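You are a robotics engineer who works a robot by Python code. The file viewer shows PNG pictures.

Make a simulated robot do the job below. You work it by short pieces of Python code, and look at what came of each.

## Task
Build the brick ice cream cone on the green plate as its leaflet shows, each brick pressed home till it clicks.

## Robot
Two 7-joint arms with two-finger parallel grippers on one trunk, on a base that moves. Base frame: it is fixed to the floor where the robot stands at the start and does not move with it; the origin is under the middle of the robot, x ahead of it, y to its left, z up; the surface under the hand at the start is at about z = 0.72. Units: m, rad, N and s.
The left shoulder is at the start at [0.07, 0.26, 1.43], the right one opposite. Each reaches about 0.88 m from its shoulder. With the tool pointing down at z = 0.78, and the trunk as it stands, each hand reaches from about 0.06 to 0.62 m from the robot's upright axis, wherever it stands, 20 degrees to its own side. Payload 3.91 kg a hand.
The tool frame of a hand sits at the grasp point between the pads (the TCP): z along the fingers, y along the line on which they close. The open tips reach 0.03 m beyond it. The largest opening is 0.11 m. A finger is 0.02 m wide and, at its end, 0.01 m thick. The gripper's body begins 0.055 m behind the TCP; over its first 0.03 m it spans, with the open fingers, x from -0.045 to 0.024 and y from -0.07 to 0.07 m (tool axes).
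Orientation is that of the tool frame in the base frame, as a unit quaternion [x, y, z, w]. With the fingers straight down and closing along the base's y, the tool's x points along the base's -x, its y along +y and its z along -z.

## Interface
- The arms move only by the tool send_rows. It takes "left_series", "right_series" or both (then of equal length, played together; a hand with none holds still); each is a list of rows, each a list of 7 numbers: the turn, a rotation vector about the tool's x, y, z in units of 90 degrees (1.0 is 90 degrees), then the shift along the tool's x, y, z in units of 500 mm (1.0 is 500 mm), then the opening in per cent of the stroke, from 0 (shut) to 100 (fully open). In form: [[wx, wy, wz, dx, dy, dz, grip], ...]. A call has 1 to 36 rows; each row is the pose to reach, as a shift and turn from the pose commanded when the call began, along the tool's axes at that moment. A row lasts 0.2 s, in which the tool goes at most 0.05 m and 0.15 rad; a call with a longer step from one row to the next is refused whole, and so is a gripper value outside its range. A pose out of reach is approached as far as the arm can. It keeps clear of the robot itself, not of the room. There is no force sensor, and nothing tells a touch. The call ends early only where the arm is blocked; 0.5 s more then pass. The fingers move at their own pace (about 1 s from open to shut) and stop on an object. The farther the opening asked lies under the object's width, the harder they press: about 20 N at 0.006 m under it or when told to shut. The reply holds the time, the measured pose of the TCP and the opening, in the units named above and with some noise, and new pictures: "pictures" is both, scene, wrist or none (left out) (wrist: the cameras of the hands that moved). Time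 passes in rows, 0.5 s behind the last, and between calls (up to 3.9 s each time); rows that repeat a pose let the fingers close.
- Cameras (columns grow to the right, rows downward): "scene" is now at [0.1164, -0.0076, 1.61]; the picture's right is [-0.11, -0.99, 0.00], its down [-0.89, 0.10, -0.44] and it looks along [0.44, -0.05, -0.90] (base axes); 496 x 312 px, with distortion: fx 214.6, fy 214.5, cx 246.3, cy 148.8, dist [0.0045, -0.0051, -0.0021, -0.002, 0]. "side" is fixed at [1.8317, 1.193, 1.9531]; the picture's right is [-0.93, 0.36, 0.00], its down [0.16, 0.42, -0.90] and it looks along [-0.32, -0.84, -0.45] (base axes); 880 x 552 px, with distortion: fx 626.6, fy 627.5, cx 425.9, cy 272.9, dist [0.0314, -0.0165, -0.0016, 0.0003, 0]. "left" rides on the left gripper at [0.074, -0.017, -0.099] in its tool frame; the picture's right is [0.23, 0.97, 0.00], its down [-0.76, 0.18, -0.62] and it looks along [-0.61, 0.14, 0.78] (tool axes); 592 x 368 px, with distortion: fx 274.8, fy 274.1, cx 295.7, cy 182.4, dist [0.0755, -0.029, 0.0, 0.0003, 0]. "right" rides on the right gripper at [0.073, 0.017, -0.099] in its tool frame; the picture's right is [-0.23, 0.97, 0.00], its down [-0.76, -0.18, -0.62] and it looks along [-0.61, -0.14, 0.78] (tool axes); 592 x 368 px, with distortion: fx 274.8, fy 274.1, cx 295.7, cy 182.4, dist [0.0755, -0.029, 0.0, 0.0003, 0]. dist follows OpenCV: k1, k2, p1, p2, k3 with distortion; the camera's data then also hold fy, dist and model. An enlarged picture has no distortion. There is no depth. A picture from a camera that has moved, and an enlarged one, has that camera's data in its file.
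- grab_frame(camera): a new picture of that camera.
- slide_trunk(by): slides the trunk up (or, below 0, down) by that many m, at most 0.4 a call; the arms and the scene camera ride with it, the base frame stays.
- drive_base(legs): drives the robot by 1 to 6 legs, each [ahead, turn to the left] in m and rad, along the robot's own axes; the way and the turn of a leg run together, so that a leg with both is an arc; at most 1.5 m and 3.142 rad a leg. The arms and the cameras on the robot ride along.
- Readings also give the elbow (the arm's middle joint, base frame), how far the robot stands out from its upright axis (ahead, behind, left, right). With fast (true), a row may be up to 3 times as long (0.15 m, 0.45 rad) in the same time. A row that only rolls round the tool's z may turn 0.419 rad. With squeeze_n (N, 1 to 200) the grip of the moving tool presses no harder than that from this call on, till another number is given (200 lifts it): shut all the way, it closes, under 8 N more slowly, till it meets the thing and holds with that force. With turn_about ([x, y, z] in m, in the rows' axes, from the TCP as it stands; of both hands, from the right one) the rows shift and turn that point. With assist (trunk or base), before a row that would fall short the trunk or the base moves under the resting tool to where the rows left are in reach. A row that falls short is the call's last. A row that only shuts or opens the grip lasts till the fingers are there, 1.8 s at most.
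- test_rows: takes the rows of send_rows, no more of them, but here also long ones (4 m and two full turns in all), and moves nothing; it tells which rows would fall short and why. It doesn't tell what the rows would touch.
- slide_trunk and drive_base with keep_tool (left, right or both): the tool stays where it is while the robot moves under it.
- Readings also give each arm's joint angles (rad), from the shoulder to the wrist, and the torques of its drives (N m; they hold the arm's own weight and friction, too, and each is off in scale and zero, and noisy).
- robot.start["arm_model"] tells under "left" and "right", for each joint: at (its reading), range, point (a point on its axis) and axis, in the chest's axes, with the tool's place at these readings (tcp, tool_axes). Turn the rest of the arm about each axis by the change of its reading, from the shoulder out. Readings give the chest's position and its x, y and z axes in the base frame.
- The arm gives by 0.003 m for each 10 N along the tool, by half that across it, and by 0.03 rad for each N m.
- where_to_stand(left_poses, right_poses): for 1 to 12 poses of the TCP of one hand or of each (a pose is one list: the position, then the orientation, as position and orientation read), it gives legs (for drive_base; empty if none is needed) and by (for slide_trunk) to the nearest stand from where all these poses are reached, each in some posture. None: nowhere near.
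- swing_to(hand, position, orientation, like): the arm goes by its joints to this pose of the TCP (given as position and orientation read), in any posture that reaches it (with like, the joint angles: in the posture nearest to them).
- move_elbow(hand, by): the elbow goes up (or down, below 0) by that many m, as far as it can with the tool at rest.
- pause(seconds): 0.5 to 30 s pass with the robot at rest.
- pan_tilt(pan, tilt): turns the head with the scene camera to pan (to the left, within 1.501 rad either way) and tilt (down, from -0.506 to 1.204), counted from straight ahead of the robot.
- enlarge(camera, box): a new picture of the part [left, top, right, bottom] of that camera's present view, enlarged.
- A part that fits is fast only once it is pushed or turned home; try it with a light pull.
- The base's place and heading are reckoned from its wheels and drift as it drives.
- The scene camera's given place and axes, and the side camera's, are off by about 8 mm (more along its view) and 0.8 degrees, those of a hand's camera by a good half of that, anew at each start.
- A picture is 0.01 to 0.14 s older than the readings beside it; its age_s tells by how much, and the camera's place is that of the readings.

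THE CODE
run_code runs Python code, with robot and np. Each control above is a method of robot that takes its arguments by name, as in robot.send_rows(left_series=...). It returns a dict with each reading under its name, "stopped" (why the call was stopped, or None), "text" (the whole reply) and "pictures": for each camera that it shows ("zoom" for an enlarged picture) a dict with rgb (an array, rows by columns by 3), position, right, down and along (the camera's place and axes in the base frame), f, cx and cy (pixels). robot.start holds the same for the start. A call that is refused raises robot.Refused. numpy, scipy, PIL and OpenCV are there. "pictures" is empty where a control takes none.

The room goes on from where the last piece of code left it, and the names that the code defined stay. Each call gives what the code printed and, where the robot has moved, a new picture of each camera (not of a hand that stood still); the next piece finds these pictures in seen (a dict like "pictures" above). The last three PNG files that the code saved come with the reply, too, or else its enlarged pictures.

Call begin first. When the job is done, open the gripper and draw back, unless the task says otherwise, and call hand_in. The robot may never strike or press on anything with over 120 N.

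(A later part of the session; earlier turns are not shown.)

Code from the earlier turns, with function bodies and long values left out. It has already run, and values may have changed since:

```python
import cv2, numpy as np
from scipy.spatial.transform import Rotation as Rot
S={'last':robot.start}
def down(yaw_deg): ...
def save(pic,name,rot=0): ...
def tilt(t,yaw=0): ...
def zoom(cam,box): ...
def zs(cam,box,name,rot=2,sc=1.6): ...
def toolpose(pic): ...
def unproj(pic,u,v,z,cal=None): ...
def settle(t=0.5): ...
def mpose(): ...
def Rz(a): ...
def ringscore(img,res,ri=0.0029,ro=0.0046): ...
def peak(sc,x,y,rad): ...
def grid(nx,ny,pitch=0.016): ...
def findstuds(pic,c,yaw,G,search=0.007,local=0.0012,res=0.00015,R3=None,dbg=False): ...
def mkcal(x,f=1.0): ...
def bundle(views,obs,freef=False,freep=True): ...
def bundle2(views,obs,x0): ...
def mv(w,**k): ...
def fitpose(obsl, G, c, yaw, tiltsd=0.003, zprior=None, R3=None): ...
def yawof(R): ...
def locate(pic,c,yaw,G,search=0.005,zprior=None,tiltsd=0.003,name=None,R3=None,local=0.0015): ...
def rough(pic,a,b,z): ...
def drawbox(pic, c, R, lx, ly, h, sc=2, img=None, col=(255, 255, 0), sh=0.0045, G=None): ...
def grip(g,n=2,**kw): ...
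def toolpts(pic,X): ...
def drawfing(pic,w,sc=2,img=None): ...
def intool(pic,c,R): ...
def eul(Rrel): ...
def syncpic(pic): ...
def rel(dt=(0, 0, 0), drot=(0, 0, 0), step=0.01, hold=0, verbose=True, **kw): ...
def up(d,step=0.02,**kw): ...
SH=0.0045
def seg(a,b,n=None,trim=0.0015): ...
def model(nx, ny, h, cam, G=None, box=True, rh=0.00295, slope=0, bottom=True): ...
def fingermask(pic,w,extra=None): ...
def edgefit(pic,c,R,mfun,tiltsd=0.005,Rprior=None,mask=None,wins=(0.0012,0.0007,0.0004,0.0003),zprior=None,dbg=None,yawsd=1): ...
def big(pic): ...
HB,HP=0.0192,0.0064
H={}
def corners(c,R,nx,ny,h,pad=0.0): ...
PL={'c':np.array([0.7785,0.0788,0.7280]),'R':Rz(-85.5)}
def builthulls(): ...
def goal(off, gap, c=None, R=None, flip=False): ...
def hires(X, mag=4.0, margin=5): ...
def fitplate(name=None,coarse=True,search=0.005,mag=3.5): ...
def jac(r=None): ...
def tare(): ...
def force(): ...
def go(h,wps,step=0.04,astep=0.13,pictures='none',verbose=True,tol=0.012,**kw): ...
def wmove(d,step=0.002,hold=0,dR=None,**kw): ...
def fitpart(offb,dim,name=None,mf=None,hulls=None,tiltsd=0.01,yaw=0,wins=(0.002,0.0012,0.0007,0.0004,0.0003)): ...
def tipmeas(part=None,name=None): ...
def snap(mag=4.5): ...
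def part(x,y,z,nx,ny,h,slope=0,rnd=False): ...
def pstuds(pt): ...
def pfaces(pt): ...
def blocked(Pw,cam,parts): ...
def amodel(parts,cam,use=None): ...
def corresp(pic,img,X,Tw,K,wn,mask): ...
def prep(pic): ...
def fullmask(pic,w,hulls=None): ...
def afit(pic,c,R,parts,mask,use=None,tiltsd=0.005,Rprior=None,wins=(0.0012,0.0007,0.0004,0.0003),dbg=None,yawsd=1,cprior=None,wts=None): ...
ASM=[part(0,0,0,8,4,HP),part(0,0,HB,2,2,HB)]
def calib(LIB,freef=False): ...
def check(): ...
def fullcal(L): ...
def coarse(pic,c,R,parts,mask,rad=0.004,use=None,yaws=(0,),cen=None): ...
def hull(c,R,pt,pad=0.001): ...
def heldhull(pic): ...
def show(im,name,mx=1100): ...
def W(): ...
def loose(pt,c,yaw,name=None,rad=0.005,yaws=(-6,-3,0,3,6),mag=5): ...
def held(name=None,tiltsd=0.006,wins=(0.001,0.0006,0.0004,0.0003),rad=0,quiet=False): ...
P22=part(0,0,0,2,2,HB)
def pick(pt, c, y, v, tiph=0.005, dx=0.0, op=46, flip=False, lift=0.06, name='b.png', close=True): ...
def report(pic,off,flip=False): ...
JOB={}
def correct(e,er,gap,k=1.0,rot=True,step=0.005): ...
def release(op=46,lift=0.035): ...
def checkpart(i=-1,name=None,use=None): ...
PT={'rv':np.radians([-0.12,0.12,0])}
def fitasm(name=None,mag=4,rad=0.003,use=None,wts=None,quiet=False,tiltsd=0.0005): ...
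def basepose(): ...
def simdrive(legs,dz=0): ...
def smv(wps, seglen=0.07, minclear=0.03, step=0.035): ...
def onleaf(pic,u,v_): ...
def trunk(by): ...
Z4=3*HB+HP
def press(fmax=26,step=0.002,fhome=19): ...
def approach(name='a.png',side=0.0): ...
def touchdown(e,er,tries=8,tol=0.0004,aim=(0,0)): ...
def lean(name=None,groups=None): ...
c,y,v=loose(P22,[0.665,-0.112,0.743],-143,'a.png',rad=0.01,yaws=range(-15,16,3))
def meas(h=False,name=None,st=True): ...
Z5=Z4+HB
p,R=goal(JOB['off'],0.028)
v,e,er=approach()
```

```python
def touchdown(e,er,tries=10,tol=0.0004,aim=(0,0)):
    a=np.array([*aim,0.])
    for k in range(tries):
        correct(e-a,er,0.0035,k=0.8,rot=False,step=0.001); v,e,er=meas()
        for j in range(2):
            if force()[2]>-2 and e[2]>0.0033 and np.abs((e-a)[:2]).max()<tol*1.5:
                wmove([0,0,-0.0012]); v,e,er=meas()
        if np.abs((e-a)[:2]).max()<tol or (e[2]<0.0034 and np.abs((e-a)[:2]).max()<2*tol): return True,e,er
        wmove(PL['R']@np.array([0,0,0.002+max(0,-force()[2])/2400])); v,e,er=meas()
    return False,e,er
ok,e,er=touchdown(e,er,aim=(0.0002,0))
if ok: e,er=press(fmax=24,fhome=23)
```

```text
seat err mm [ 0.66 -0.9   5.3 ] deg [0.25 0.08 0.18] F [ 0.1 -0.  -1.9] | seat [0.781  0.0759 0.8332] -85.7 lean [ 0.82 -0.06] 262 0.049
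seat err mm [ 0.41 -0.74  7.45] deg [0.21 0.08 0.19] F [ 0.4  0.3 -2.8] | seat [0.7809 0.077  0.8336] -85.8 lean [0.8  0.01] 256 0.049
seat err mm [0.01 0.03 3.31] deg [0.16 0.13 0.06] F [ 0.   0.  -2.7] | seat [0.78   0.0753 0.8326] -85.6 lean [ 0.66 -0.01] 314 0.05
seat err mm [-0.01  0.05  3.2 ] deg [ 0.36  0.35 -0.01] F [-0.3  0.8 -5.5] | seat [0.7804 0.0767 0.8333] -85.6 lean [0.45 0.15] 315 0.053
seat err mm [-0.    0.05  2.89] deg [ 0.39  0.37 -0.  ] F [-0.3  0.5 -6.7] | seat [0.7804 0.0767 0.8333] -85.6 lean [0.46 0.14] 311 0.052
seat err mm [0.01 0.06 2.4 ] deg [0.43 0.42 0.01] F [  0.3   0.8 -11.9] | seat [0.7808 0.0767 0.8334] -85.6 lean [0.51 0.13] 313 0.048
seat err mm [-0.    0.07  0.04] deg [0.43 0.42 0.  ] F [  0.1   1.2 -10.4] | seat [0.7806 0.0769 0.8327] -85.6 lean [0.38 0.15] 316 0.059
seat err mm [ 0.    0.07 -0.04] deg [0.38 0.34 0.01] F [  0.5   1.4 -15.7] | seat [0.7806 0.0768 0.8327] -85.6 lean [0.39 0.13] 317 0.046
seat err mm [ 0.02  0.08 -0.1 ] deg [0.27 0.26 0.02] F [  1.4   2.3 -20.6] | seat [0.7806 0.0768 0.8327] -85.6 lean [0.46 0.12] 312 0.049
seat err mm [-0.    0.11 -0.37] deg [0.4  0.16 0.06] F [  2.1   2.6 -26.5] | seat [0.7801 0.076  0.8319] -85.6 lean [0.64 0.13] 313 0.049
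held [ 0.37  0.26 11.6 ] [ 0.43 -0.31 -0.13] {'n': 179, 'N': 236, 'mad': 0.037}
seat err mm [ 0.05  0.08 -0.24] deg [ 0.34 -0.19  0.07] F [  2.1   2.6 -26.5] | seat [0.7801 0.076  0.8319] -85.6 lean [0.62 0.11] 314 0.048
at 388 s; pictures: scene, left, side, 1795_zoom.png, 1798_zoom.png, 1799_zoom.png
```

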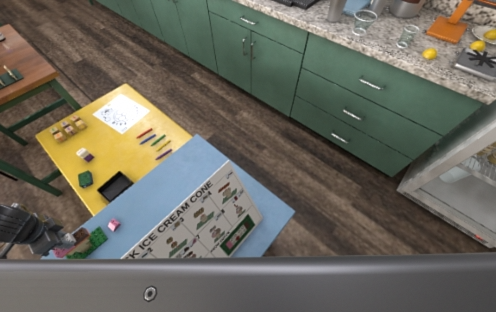

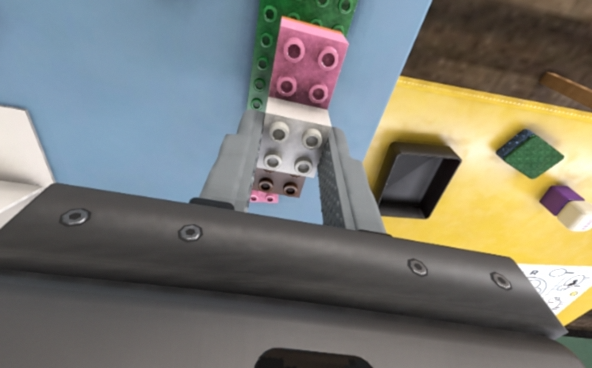

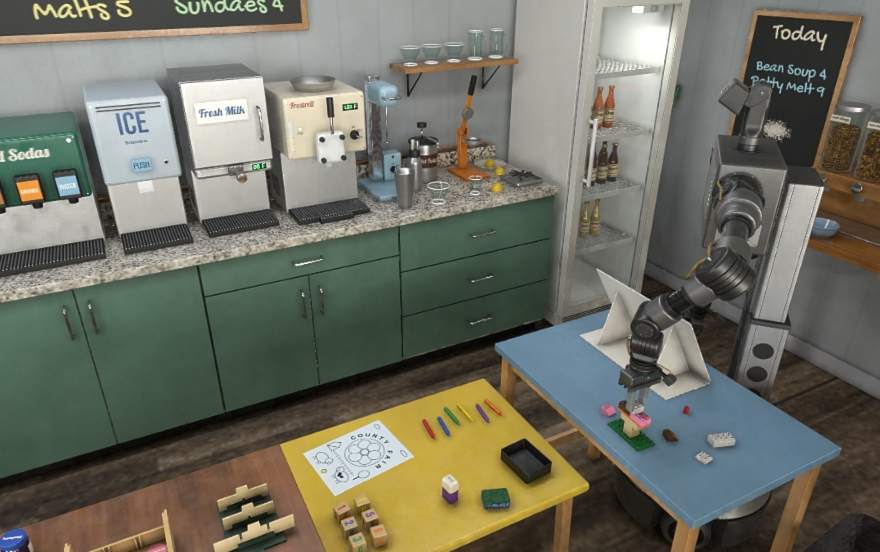

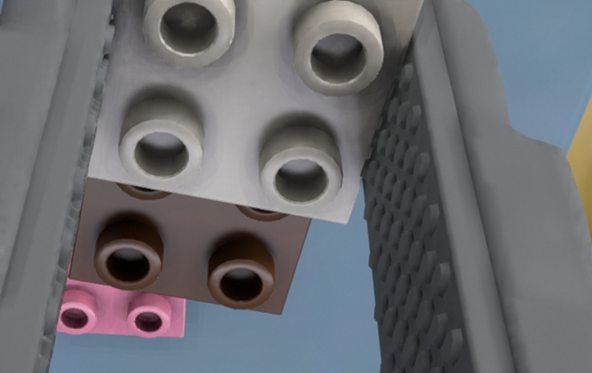

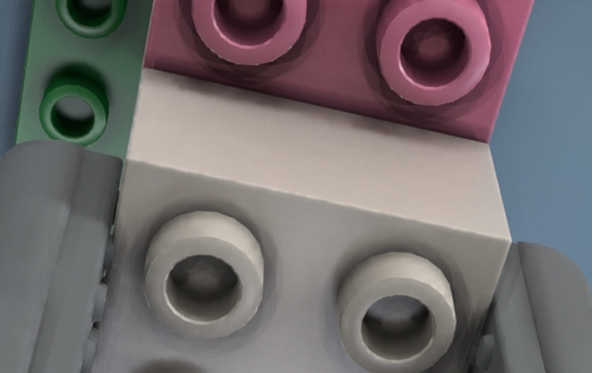

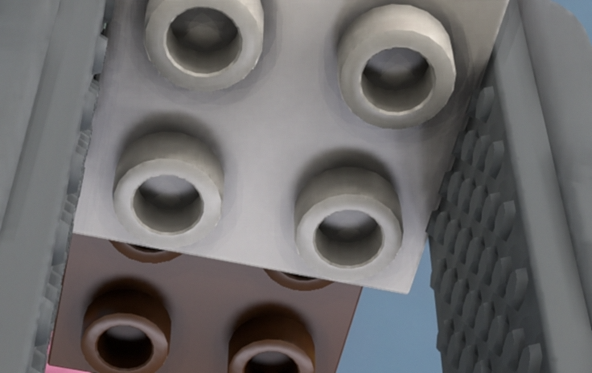

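```python
release(); 
def checktop(i=-1,use=None,name=None):
    settle(); i=i%len(ASM); fitasm(use=use,tiltsd=0.004,mag=4.5)
    v=hires(hull(PL['c'],PL['R'],ASM[i],0.008),5); mk=fullmask(v,W()); im=big(v) if name else None
    c1,R1=afit(v,PL['c'],PL['R'],ASM,mk,use=[i],tiltsd=0.01,dbg=im,wins=(0.0015,0.001,0.0007,0.0004,0.0003))
    print('part',i,'off by mm',((PL['R'].T@(c1+R1@ASM[i]['o']-PL['c'])-ASM[i]['o'])*1e3).round(2),'deg',np.degrees(Rot.from_matrix(PL['R'].T@R1).as_rotvec()).round(2),S['fit'])
    if name: show(im,name)
checktop(use=[5,6])
smv([([0.78,0.04,0.91],down(-100)),([0.785,-0.03,0.91],down(-190)),([0.785,-0.06,0.88],down(-265)),([0.785,-0.06,0.83],down(-268))]); grip(70); settle()
v=zoom('left',[200,40,380,152]); save(big(v),'a.png')
zs('side',[540,340,707,444],'b.png',0,1.3)
```

```text
grip 46 width 0.0508 None
left at [0.7804 0.0766 0.8822] err mm [ 0.1 -1.3  2.9] rot err deg [ 0.37 -0.13  0.44] w 0.0508 t 392.3
  q [0.641, 1.557, -1.447, 1.887, -0.798, -0.255, 1.038] elbow [0.7085, 0.2224, 1.3119] clear palm 0.162 base [0.2091, -0.1899, -0.736] chest z 1.3372
asm [0.7812 0.0778 0.7311] -85.68 tilt [-0.01 -0.49] {'n': 252, 'N': 254, 'mad': 0.065} [0, 0, 0, 0, 0, 136, 116]
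part 7 off by mm [-0.07 -0.04 -0.06] deg [ 0.08 -0.14  0.09] {'n': 234, 'N': 240, 'mad': 0.038}
at [0.7811, 0.0362, 0.911]
  q [0.719, 1.536, -1.361, 1.974, -0.979, -0.267, 0.911] elbow [0.712, 0.2147, 1.3091] clear palm 0.15 base [0.2091, -0.1899, -0.736] chest z 1.3372
at [0.7859, -0.0341, 0.9128]
  q [0.84, 1.372, -1.356, 1.967, -1.143, -0.314, -0.503] elbow [0.7419, 0.1757, 1.2751] clear wrist 0.175 base [0.2091, -0.1899, -0.736] chest z 1.3406
at [0.7862, -0.0622, 0.8814]
  q [0.885, 1.269, -1.45, 1.894, -1.107, -0.347, -1.796] elbow [0.7566, 0.1473, 1.2521] clear palm 0.146 base [0.2091, -0.1899, -0.736] chest z 1.34
at [0.7864, -0.0641, 0.8334]
  q [0.803, 1.203, -1.478, 1.77, -0.981, -0.368, -1.93] elbow [0.7555, 0.1346, 1.2289] clear palm 0.162 base [0.2092, -0.1899, -0.736] chest z 1.3401
grip 70 width 0.0766 None
at 404 s; pictures: scene, left, side, a.png, b.png
```

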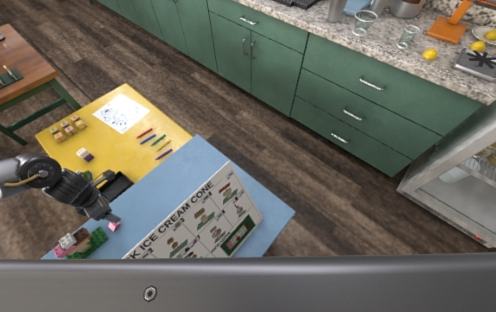

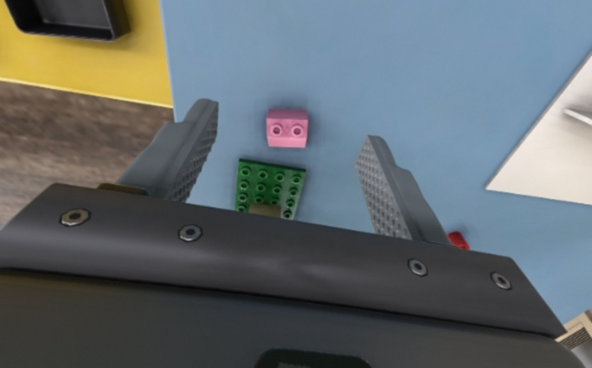

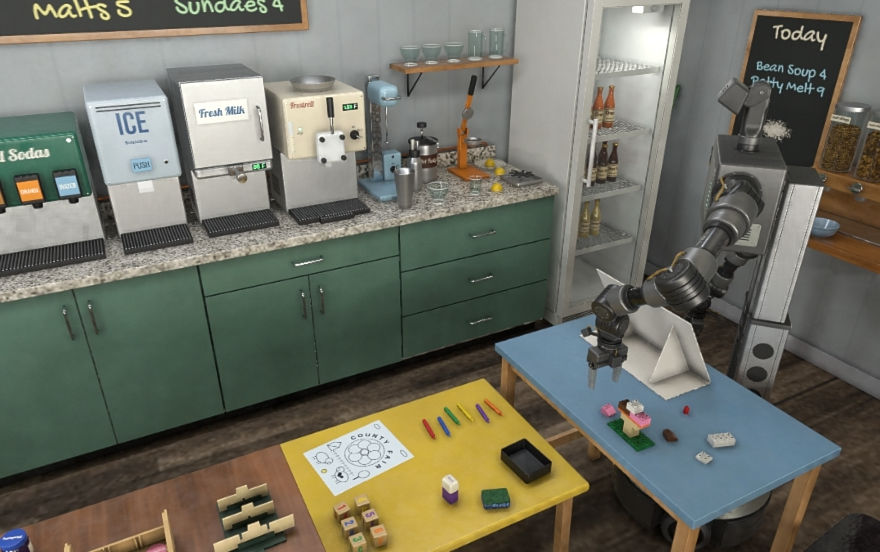

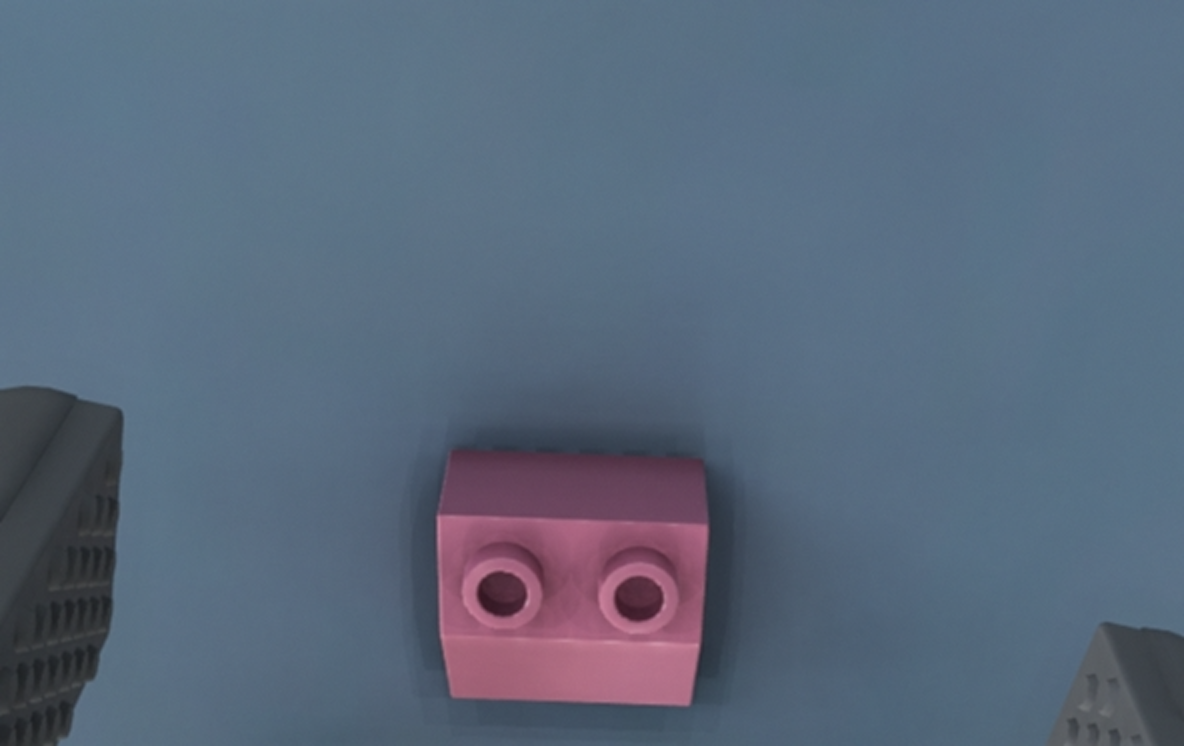

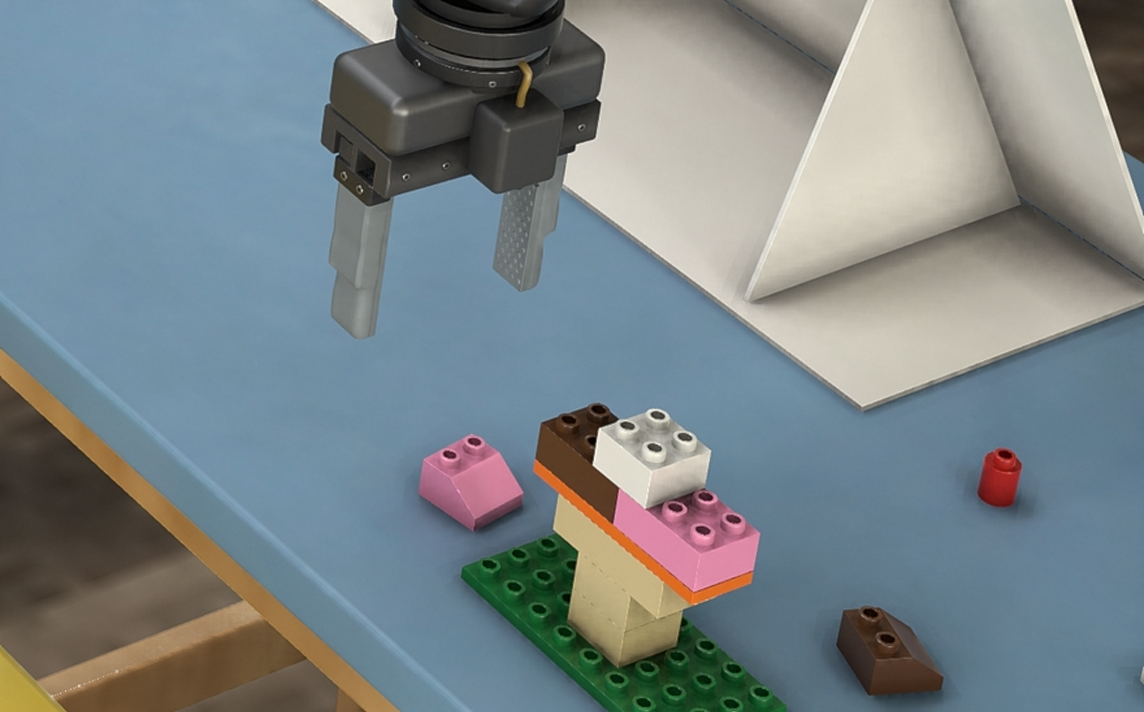

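```python
PS=part(0,0,0,2,2,HB,slope=1)
A=unproj(v,502/2,594/2,0.7432);B_=unproj(v,638/2,598/2,0.7432); d=A-B_; y=np.degrees(np.arctan2(d[1],d[0]))+90; c=(A+B_)/2+Rz(y)@[0.008,0,0]; print(c,y)
for SLH in (0.003,0.004,0.005,0.006,0.007):
    c1,R1=afit(v,c,Rz(y),[PS],fullmask(v,W()),tiltsd=0.002); print(SLH,c1.round(4),round(yawof(R1),2),S['fit'])
for zl in (0.004,0.005,0.006,0.0064): print(zl,(R1.T@(unproj(v,452/2,697/2,c1[2]-SH-HB+zl)-c1)*1e3).round(2),(R1.T@(unproj(v,691/2,705/2,c1[2]-SH-HB+zl)-c1)*1e3).round(2))
print((R1.T@(unproj(v,442/2,635/2,c1[2]-SH)-c1)*1e3).round(2))
```

```text
[ 0.78209526 -0.02561808  0.7432    ] 103.74509177441706
0.003 [ 0.7824 -0.0268  0.7457] 103.47 {'n': 211, 'N': 238, 'mad': 0.053}
0.004 [ 0.7824 -0.0268  0.7458] 103.43 {'n': 212, 'N': 238, 'mad': 0.052}
0.005 [ 0.7824 -0.0267  0.7456] 103.42 {'n': 210, 'N': 236, 'mad': 0.052}
0.006 [ 0.7824 -0.0268  0.7458] 103.33 {'n': 236, 'N': 236, 'mad': 0.053}
0.007 [ 0.7824 -0.0266  0.7454] 103.38 {'n': 234, 'N': 234, 'mad': 0.048}
0.004 [ 17.56 -15.8  -19.75] [ 17.54  16.12 -19.74]
0.005 [ 16.97 -15.7  -18.75] [ 16.95  16.06 -18.74]
0.006 [ 16.38 -15.61 -17.75] [ 16.36  16.   -17.74]
0.0064 [ 16.14 -15.57 -17.35] [ 16.12  15.98 -17.34]
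[  0.03 -15.39  -4.5 ]
at 404 s; pictures: none, as the robot has not moved
```

```python
SLH=0.0067
c,y,v=loose(PS,c1,103.4,rad=0.002,yaws=(0,))
pick(PS,c,y,v,dx=-0.006,tiph=0.004,lift=0.03)
```

```text
loose [ 0.7823 -0.0265  0.7454] 103.36 in tool [-35.9   3.3  87.8] {'n': 234, 'N': 234, 'mad': 0.027}
grip 46 width 0.0507 None
left at [ 0.7854 -0.0325  0.7822] err mm [ 1.7 -0.2 -1.2] rot err deg [-0.04  0.32 -0.44] w 0.0507 t 406.0
  q [0.716, 1.182, -1.55, 1.637, -0.792, -0.335, -1.871] elbow [0.7444, 0.1381, 1.2116] clear palm 0.163 base [0.2091, -0.1899, -0.736] chest z 1.3397
loose [ 0.7819 -0.0284  0.743 ] 103.37 in tool [-5.8  1.1 37.9] {'n': 234, 'N': 234, 'mad': 0.028}
left at [ 0.7837 -0.0335  0.7562] err mm [0.4 0.8 0.9] rot err deg [-0.02  0.16  0.03] w 0.0507 t 407.5
  q [0.674, 1.133, -1.559, 1.557, -0.735, -0.326, -1.901] elbow [0.7473, 0.1227, 1.1904] clear palm 0.153 base [0.2091, -0.1899, -0.736] chest z 1.3397
loose [ 0.7833 -0.0257  0.744 ] 103.27 in tool [-5.4 -0.8 11.5] {'n': 234, 'N': 234, 'mad': 0.033}
  q [0.672, 1.131, -1.559, 1.553, -0.731, -0.325, -1.902] elbow [0.7412, 0.122, 1.1928] clear palm 0.153 base [0.2091, -0.1899, -0.736] chest z 1.3396
loose [ 0.7817 -0.0269  0.7447] 103.32 in tool [-5.4 -0.7 10.4] {'n': 234, 'N': 234, 'mad': 0.031}
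  pick err [ 0.8 -0.4 -0.1] F [-0.1 -0.1 -0.4]
grip 30.09090909090909 width 0.0328 None
grip 0 width 0.0307 None
left at [ 0.7822 -0.033   0.7621] err mm [-0.1 -0.8 -3. ] rot err deg [-0.1   0.05 -0.05] w 0.0307 t 411.8
  q [0.682, 1.148, -1.553, 1.585, -0.752, -0.333, -1.888] elbow [0.7482, 0.1298, 1.1968] clear palm 0.155 base [0.2091, -0.1899, -0.736] chest z 1.3396
left at [ 0.7813 -0.0338  0.7863] err mm [-1.  -1.6  1.2] rot err deg [-0.15 -0.2  -0.21] w 0.0307 t 412.5
  q [0.707, 1.19, -1.538, 1.662, -0.798, -0.351, -1.855] elbow [0.7443, 0.1373, 1.2139] clear palm 0.158 base [0.2091, -0.1899, -0.736] chest z 1.3399
held [-4.93  0.02  9.62] [ 0.26 -0.51  0.11] {'n': 141, 'N': 234, 'mad': 0.043}
width 0.0307
at 413 s; pictures: scene, left, side, b.png
```

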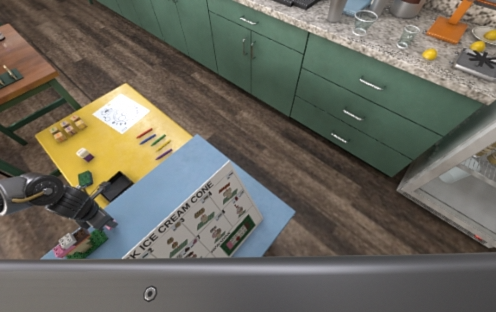

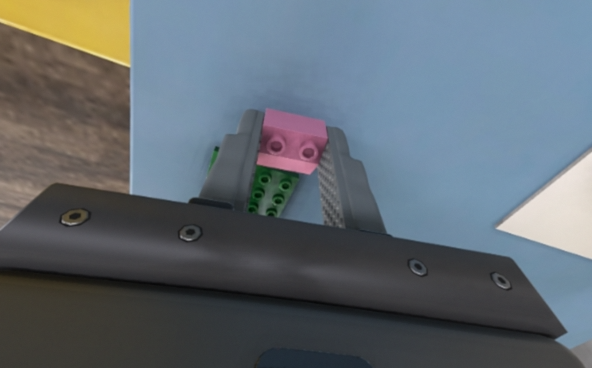

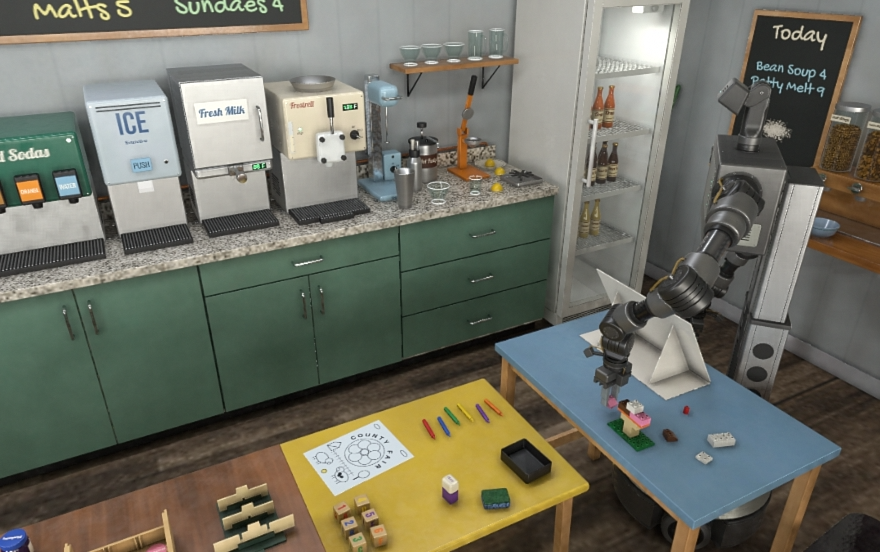

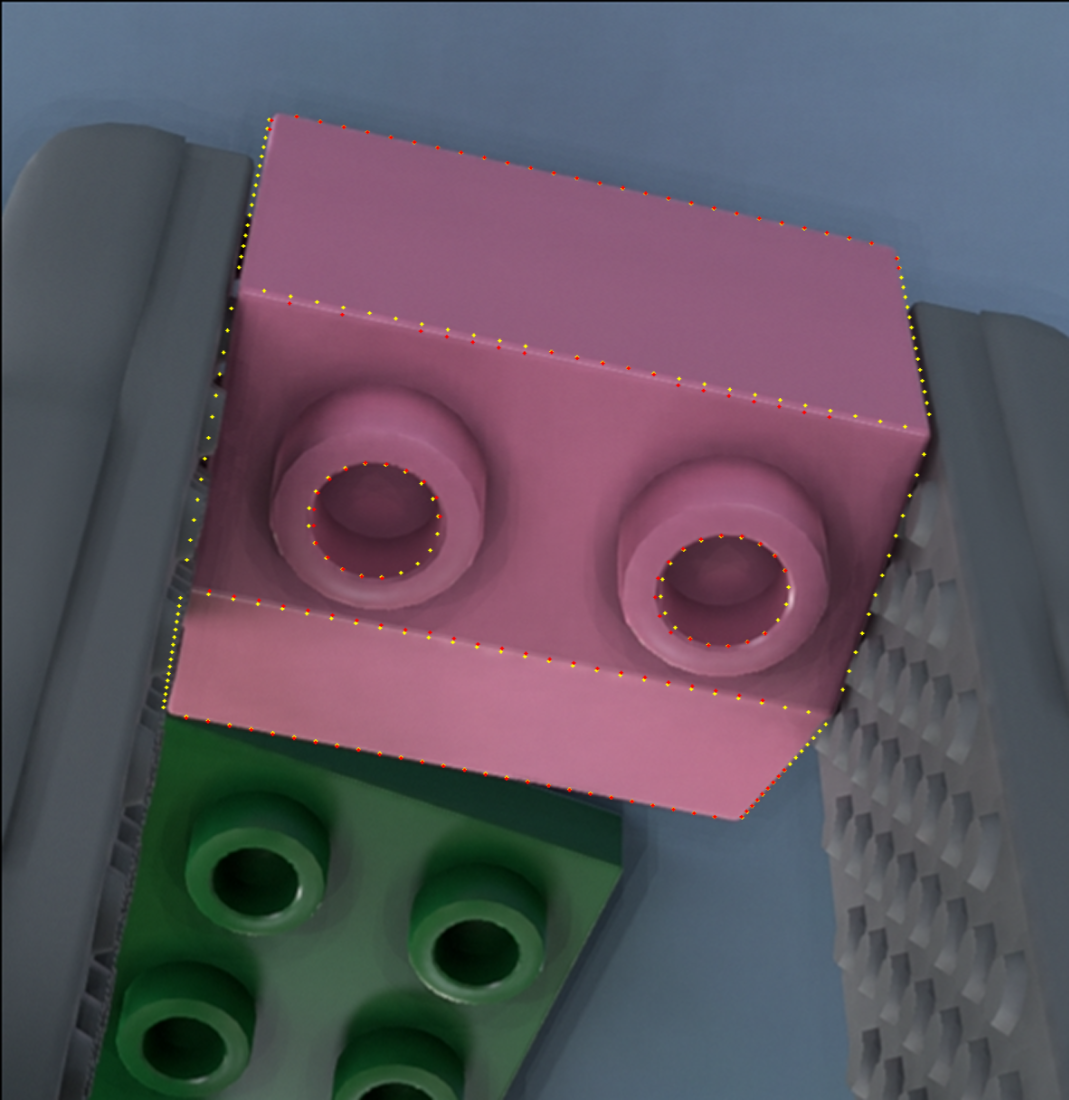

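```python
def held(name=None,tiltsd=0.004,wins=(0.001,0.0006,0.0004,0.0003),rad=0,quiet=False,free=False):
    p,R_=mpose(); pt=H['pt']; v=hires(hull(p+R_.apply(H['t']),R_.as_matrix()@H['R'],pt,0.005),5.9 if pt['nx']<=2 else 4.5,3)
    p,Rt=toolpose(v); H.setdefault('z0',H['t'][2]); c=p+Rt@H['t']; R=Rt@H['R']; im=big(v) if name else None; mk=fullmask(v,W())
    if rad: c,R=coarse(v,c,R,[pt],mk,rad)
    cp=p+Rt@np.array([H['t'][0],H['t'][1],H['z0']])
    c,R=afit(v,c,R,[pt],mk,dbg=im,tiltsd=tiltsd,Rprior=Rt@H['R0'],wins=wins,cprior=(cp,np.array([1,1,1 if free else 0.00012])))
    H['t'],H['R']=intool(v,c,R)
    if not quiet: print('held',(H['t']*1e3).round(2),np.degrees(Rot.from_matrix(H['R']@H['R0'].T).as_rotvec()).round(2),S['fit'])
    if name: show(im,name)
    return v
H['z0']=0.0103; held()
JOB.clear(); JOB.update(off=(-0.032,0,Z5+HB),use=[5,6,7],flip=True)
p,R=goal(np.array(JOB['off'])+[-0.004,0,0],0.034,flip=True)
smv([([0.783,-0.04,0.895],down(-260)),([p[0],p[1],0.895],R),(p,R)])
v,e,er=approach(side=-0.0018)
```

```text
held [-5.29  0.13 10.23] [ 0.09 -0.32 -0.  ] {'n': 148, 'N': 234, 'mad': 0.049}
at [0.7814, -0.0396, 0.8953]
  q [0.873, 1.344, -1.44, 1.955, -1.094, -0.34, -1.716] elbow [0.7448, 0.1691, 1.2708] clear palm 0.139 base [0.2091, -0.1899, -0.736] chest z 1.3404
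at [0.7801, 0.1055, 0.8951]
  q [0.689, 1.635, -1.534, 1.881, -0.74, -0.185, -2.164] elbow [0.6925, 0.2393, 1.3365] clear palm 0.181 base [0.2091, -0.1899, -0.736] chest z 1.3404
at [0.7796, 0.1054, 0.8787]
  q [0.668, 1.6, -1.552, 1.843, -0.702, -0.188, -2.176] elbow [0.701, 0.2333, 1.3254] clear palm 0.183 base [0.2091, -0.1899, -0.736] chest z 1.3405
held [-5.29  0.13 10.25] [ 0.12 -0.34 -0.01] {'n': 144, 'N': 234, 'mad': 0.058}
seat err mm [-3.83  1.93 34.32] deg [0.03 0.09 0.21] F [0. 0. 0.] | seat [0.78   0.1074 0.8343] -85.7 lean [ 0.33 -0.26] 292 0.055
seat err mm [-3.94 -0.28 25.73] deg [ 0.    0.09 -0.25] F [-0.4 -0.7  1.6] | seat [0.78   0.1085 0.8339] -85.7 lean [ 0.4  -0.23] 337 0.047
seat err mm [-2.9  -0.08 11.48] deg [ 0.05  0.03 -0.28] F [-0.4 -0.7  2.2] | seat [0.7796 0.1083 0.834 ] -85.7 lean [ 0.29 -0.21] 279 0.045
seat err mm [-1.1   0.16  6.86] deg [0.07 0.07 0.23] F [-0.2 -0.4  2.7] | seat [0.7795 0.109  0.8332] -85.7 lean [ 0.33 -0.2 ] 264 0.042
at 422 s; pictures: scene, left, side, a.png
```

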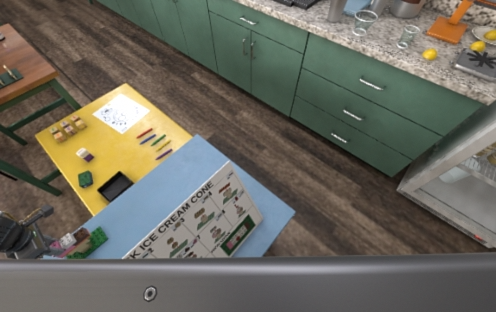

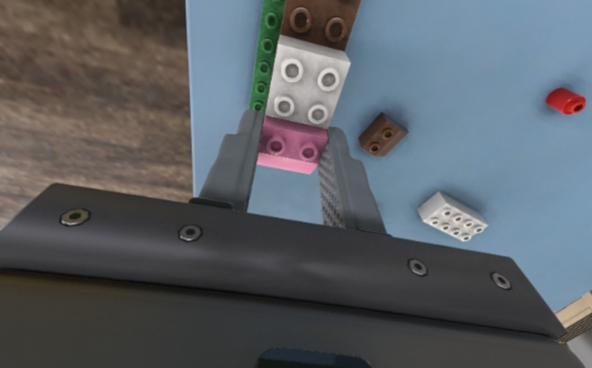

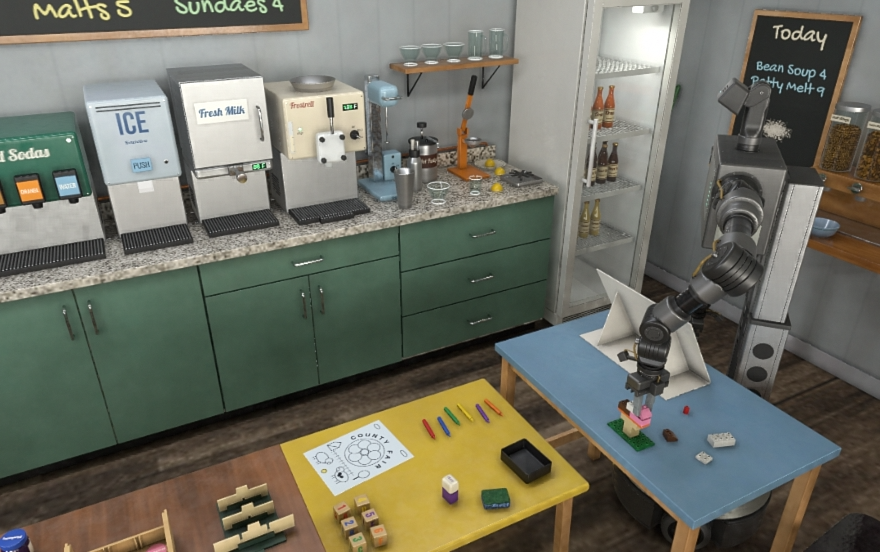

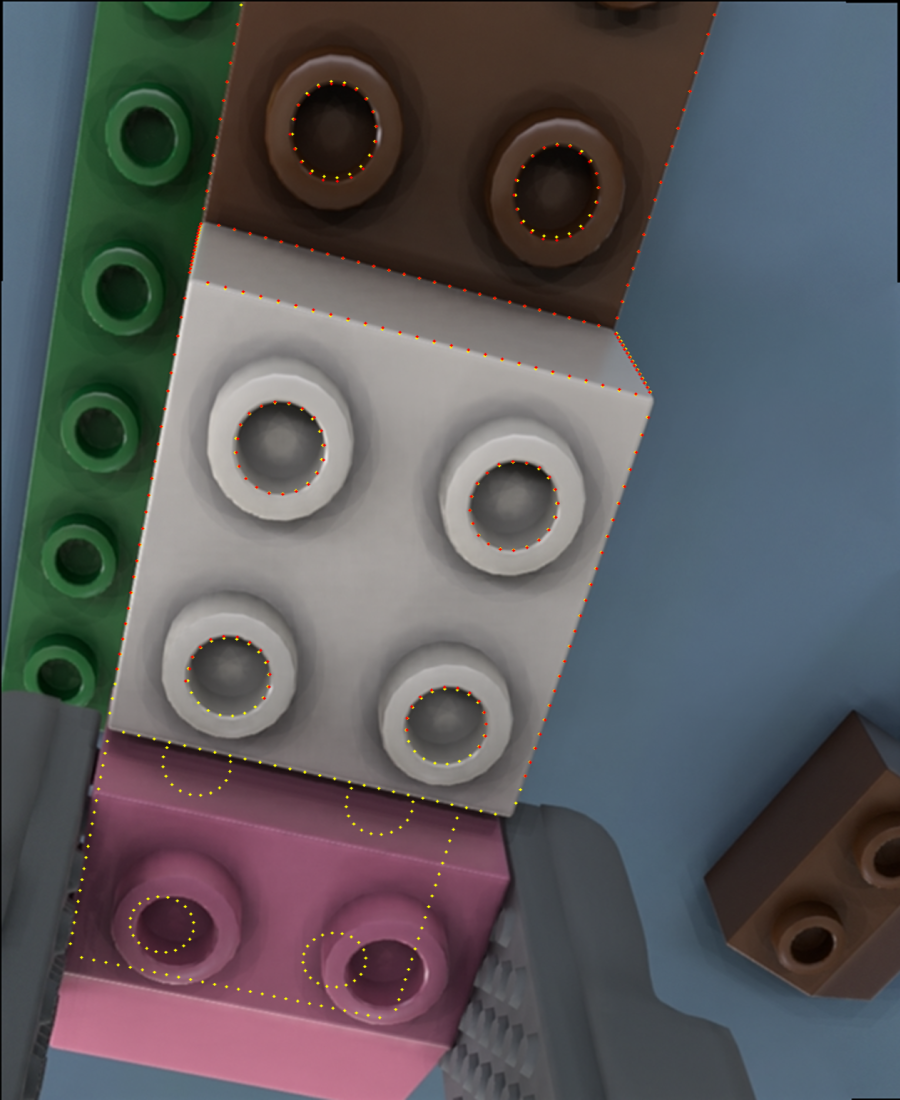

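```python
def press(fmax=26,step=0.002,fhome=19,leanmax=1.3,hold=True):
    for k in range(14):
        wmove([0,0,-step]); v,e,er=meas(); f=-force()[2]; ln=np.degrees(np.hypot(*PL['R'][:2,2]))
        if (e[2]<0.0008 and f>fhome) or f>fmax or np.abs(er[:2]).max()>1.3 or S['fit']['mad']>0.12 or ln>leanmax: break
    return e,er
ok,e,er=touchdown(e,er,aim=(-0.0001,0))
if ok: e,er=press(fmax=16,fhome=12,step=0.0015)
```

```text
seat err mm [ 0.39 -1.12  4.75] deg [0.16 0.26 0.24] F [ 0.5 -0.4 -4.6] | seat [0.7794 0.1091 0.8341] -85.7 lean [ 0.26 -0.2 ] 251 0.039
seat err mm [ 0.16 -1.04  7.45] deg [0.06 0.13 0.24] F [ 0.3 -0.3 -3.1] | seat [0.7791 0.1079 0.8322] -85.7 lean [ 0.33 -0.23] 261 0.041
seat err mm [ 0.3  -0.97  4.38] deg [0.16 0.51 0.35] F [-0.6  0.9 -5.5] | seat [0.7798 0.1101 0.833 ] -85.8 lean [-0.19 -0.12] 251 0.033
seat err mm [0.25 0.13 7.4 ] deg [0.11 0.52 0.25] F [ 0.   0.  -2.6] | seat [0.7791 0.1091 0.8323] -85.6 lean [-0.15 -0.21] 255 0.038
seat err mm [0.11 0.03 3.79] deg [ 0.08  0.51 -0.07] F [ 0.4  0.3 -2.7] | seat [0.7781 0.1086 0.8327] -85.4 lean [-0.12 -0.22] 250 0.039
seat err mm [0.12 0.04 3.57] deg [ 0.09  0.55 -0.03] F [ 0.6  0.1 -4.2] | seat [0.7785 0.1083 0.8327] -85.4 lean [-0.13 -0.25] 247 0.038
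seat err mm [0.12 0.02 3.35] deg [0.07 0.62 0.  ] F [ 1.5  1.  -7.7] | seat [0.7775 0.109  0.8325] -85.4 lean [-0.17 -0.24] 246 0.039
seat err mm [0.13 0.03 2.9 ] deg [ 0.17  0.74 -0.  ] F [  1.5   0.1 -10.5] | seat [0.7775 0.1092 0.8326] -85.4 lean [-0.26 -0.27] 245 0.034
seat err mm [ 0.14 -0.01  0.88] deg [0.16 0.85 0.01] F [ 1.   0.  -7.8] | seat [0.7778 0.1089 0.8322] -85.5 lean [-0.44 -0.2 ] 234 0.023
seat err mm [0.13 0.02 0.38] deg [0.19 1.   0.  ] F [ 0.9 -0.1 -9.5] | seat [0.779  0.1103 0.8323] -85.4 lean [-0.42 -0.22] 233 0.034
seat err mm [0.13 0.   0.14] deg [0.07 0.93 0.03] F [  1.3   0.  -15.7] | seat [0.7766 0.1094 0.8336] -85.4 lean [-0.45 -0.18] 233 0.024
at 434 s; pictures: scene, left, side, 2006_zoom.png, 2007_zoom.png, 2008_zoom.png
```

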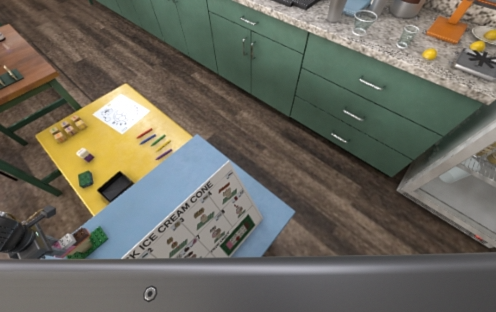

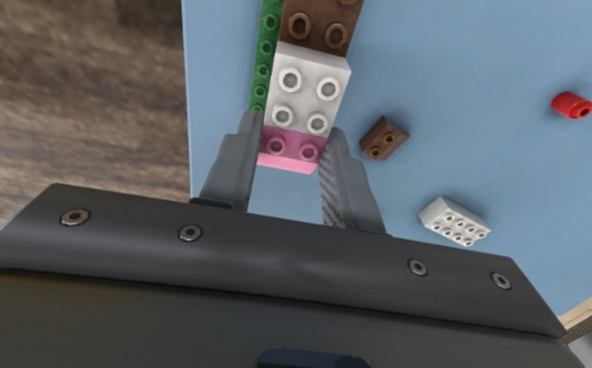

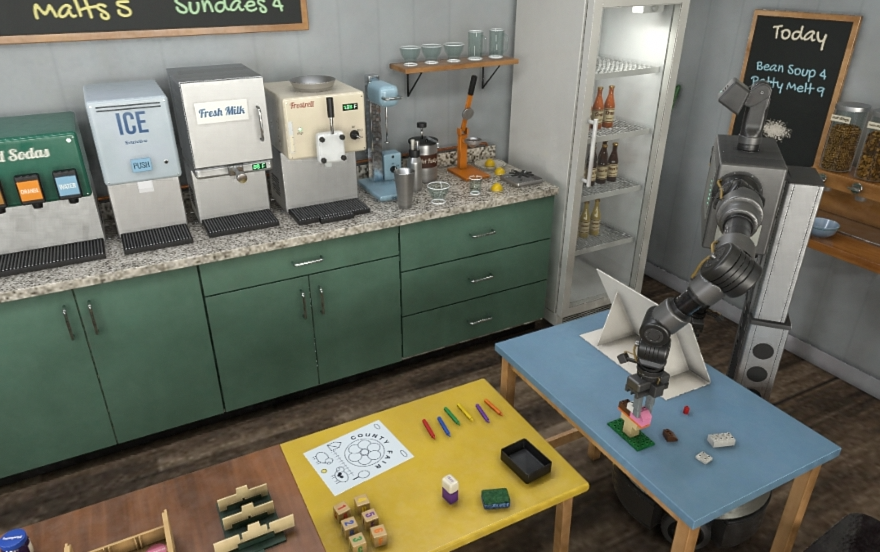

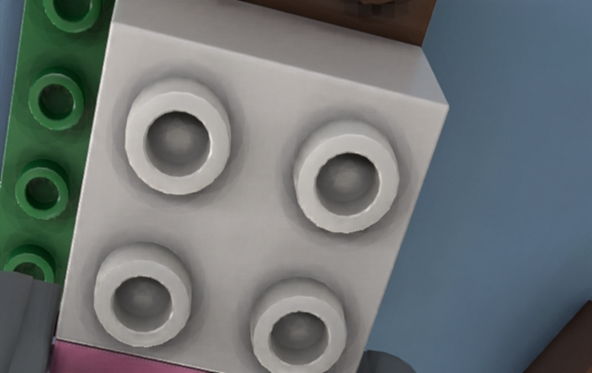

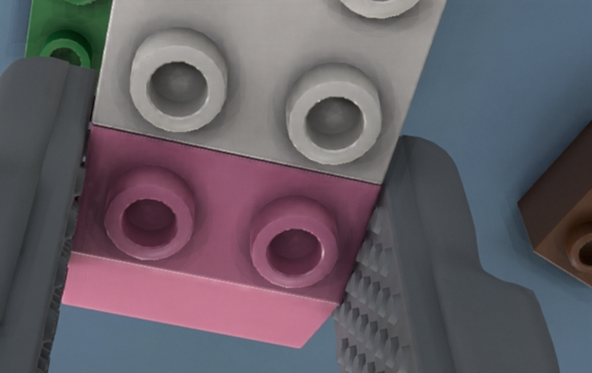

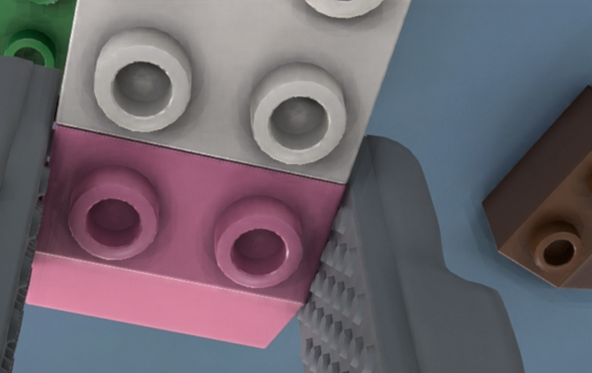

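```python
release(); grip(70); checktop(use=[6,7],name='a.png')
zs('side',[560,360,707,452],'b.png',0,1.3)
smv([([0.76,0.12,0.90],down(-200)),([0.70,0.14,0.90],down(-100)),([0.67,0.135,0.88],down(-15)),([0.665,0.135,0.82],down(-10))]); settle()
v=zoom('left',[200,20,380,132]); save(big(v),'c.png')
```

```text
grip 46 width 0.0509 None
left at [0.7797 0.1046 0.878 ] err mm [-1.8  2.3 -1.9] rot err deg [ 0.12 -0.07 -0.37] w 0.0509 t 437.9
  q [0.646, 1.6, -1.531, 1.852, -0.7, -0.197, -2.169] elbow [0.7001, 0.2335, 1.3246] clear palm 0.182 base [0.2091, -0.1899, -0.736] chest z 1.3398
grip 70 width 0.077 None
asm [0.7814 0.0761 0.7315] -85.32 tilt [-0.3   0.53] {'n': 304, 'N': 400, 'mad': 0.041} [0, 0, 0, 0, 0, 0, 64, 240]
part 8 off by mm [0.66 0.02 0.53] deg [ 0.26  1.26 -0.03] {'n': 178, 'N': 178, 'mad': 0.034}
at [0.7584, 0.1208, 0.8992]
  q [0.651, 1.686, -1.566, 1.941, -0.674, -0.201, -1.03] elbow [0.683, 0.2465, 1.3474] clear palm 0.167 base [0.2091, -0.1899, -0.736] chest z 1.3392
at [0.6962, 0.1432, 0.8976]
  q [0.691, 1.758, -1.798, 2.073, -0.492, -0.304, 0.67] elbow [0.6639, 0.2615, 1.369] clear palm 0.146 base [0.2091, -0.1899, -0.736] chest z 1.3396
at [0.6667, 0.1353, 0.8786]
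  q [0.693, 1.716, -1.913, 2.114, -0.384, -0.398, 2.14] elbow [0.6713, 0.2585, 1.3509] clear palm 0.117 base [0.2091, -0.1899, -0.736] chest z 1.3388
at [0.6624, 0.1367, 0.8213]
  q [0.621, 1.555, -1.991, 1.97, -0.22, -0.405, 2.215] elbow [0.693, 0.2335, 1.305] clear wrist 0.125 base [0.2091, -0.1899, -0.736] chest z 1.3388
at 454 s; pictures: scene, left, side, a.png, b.png, c.png
```

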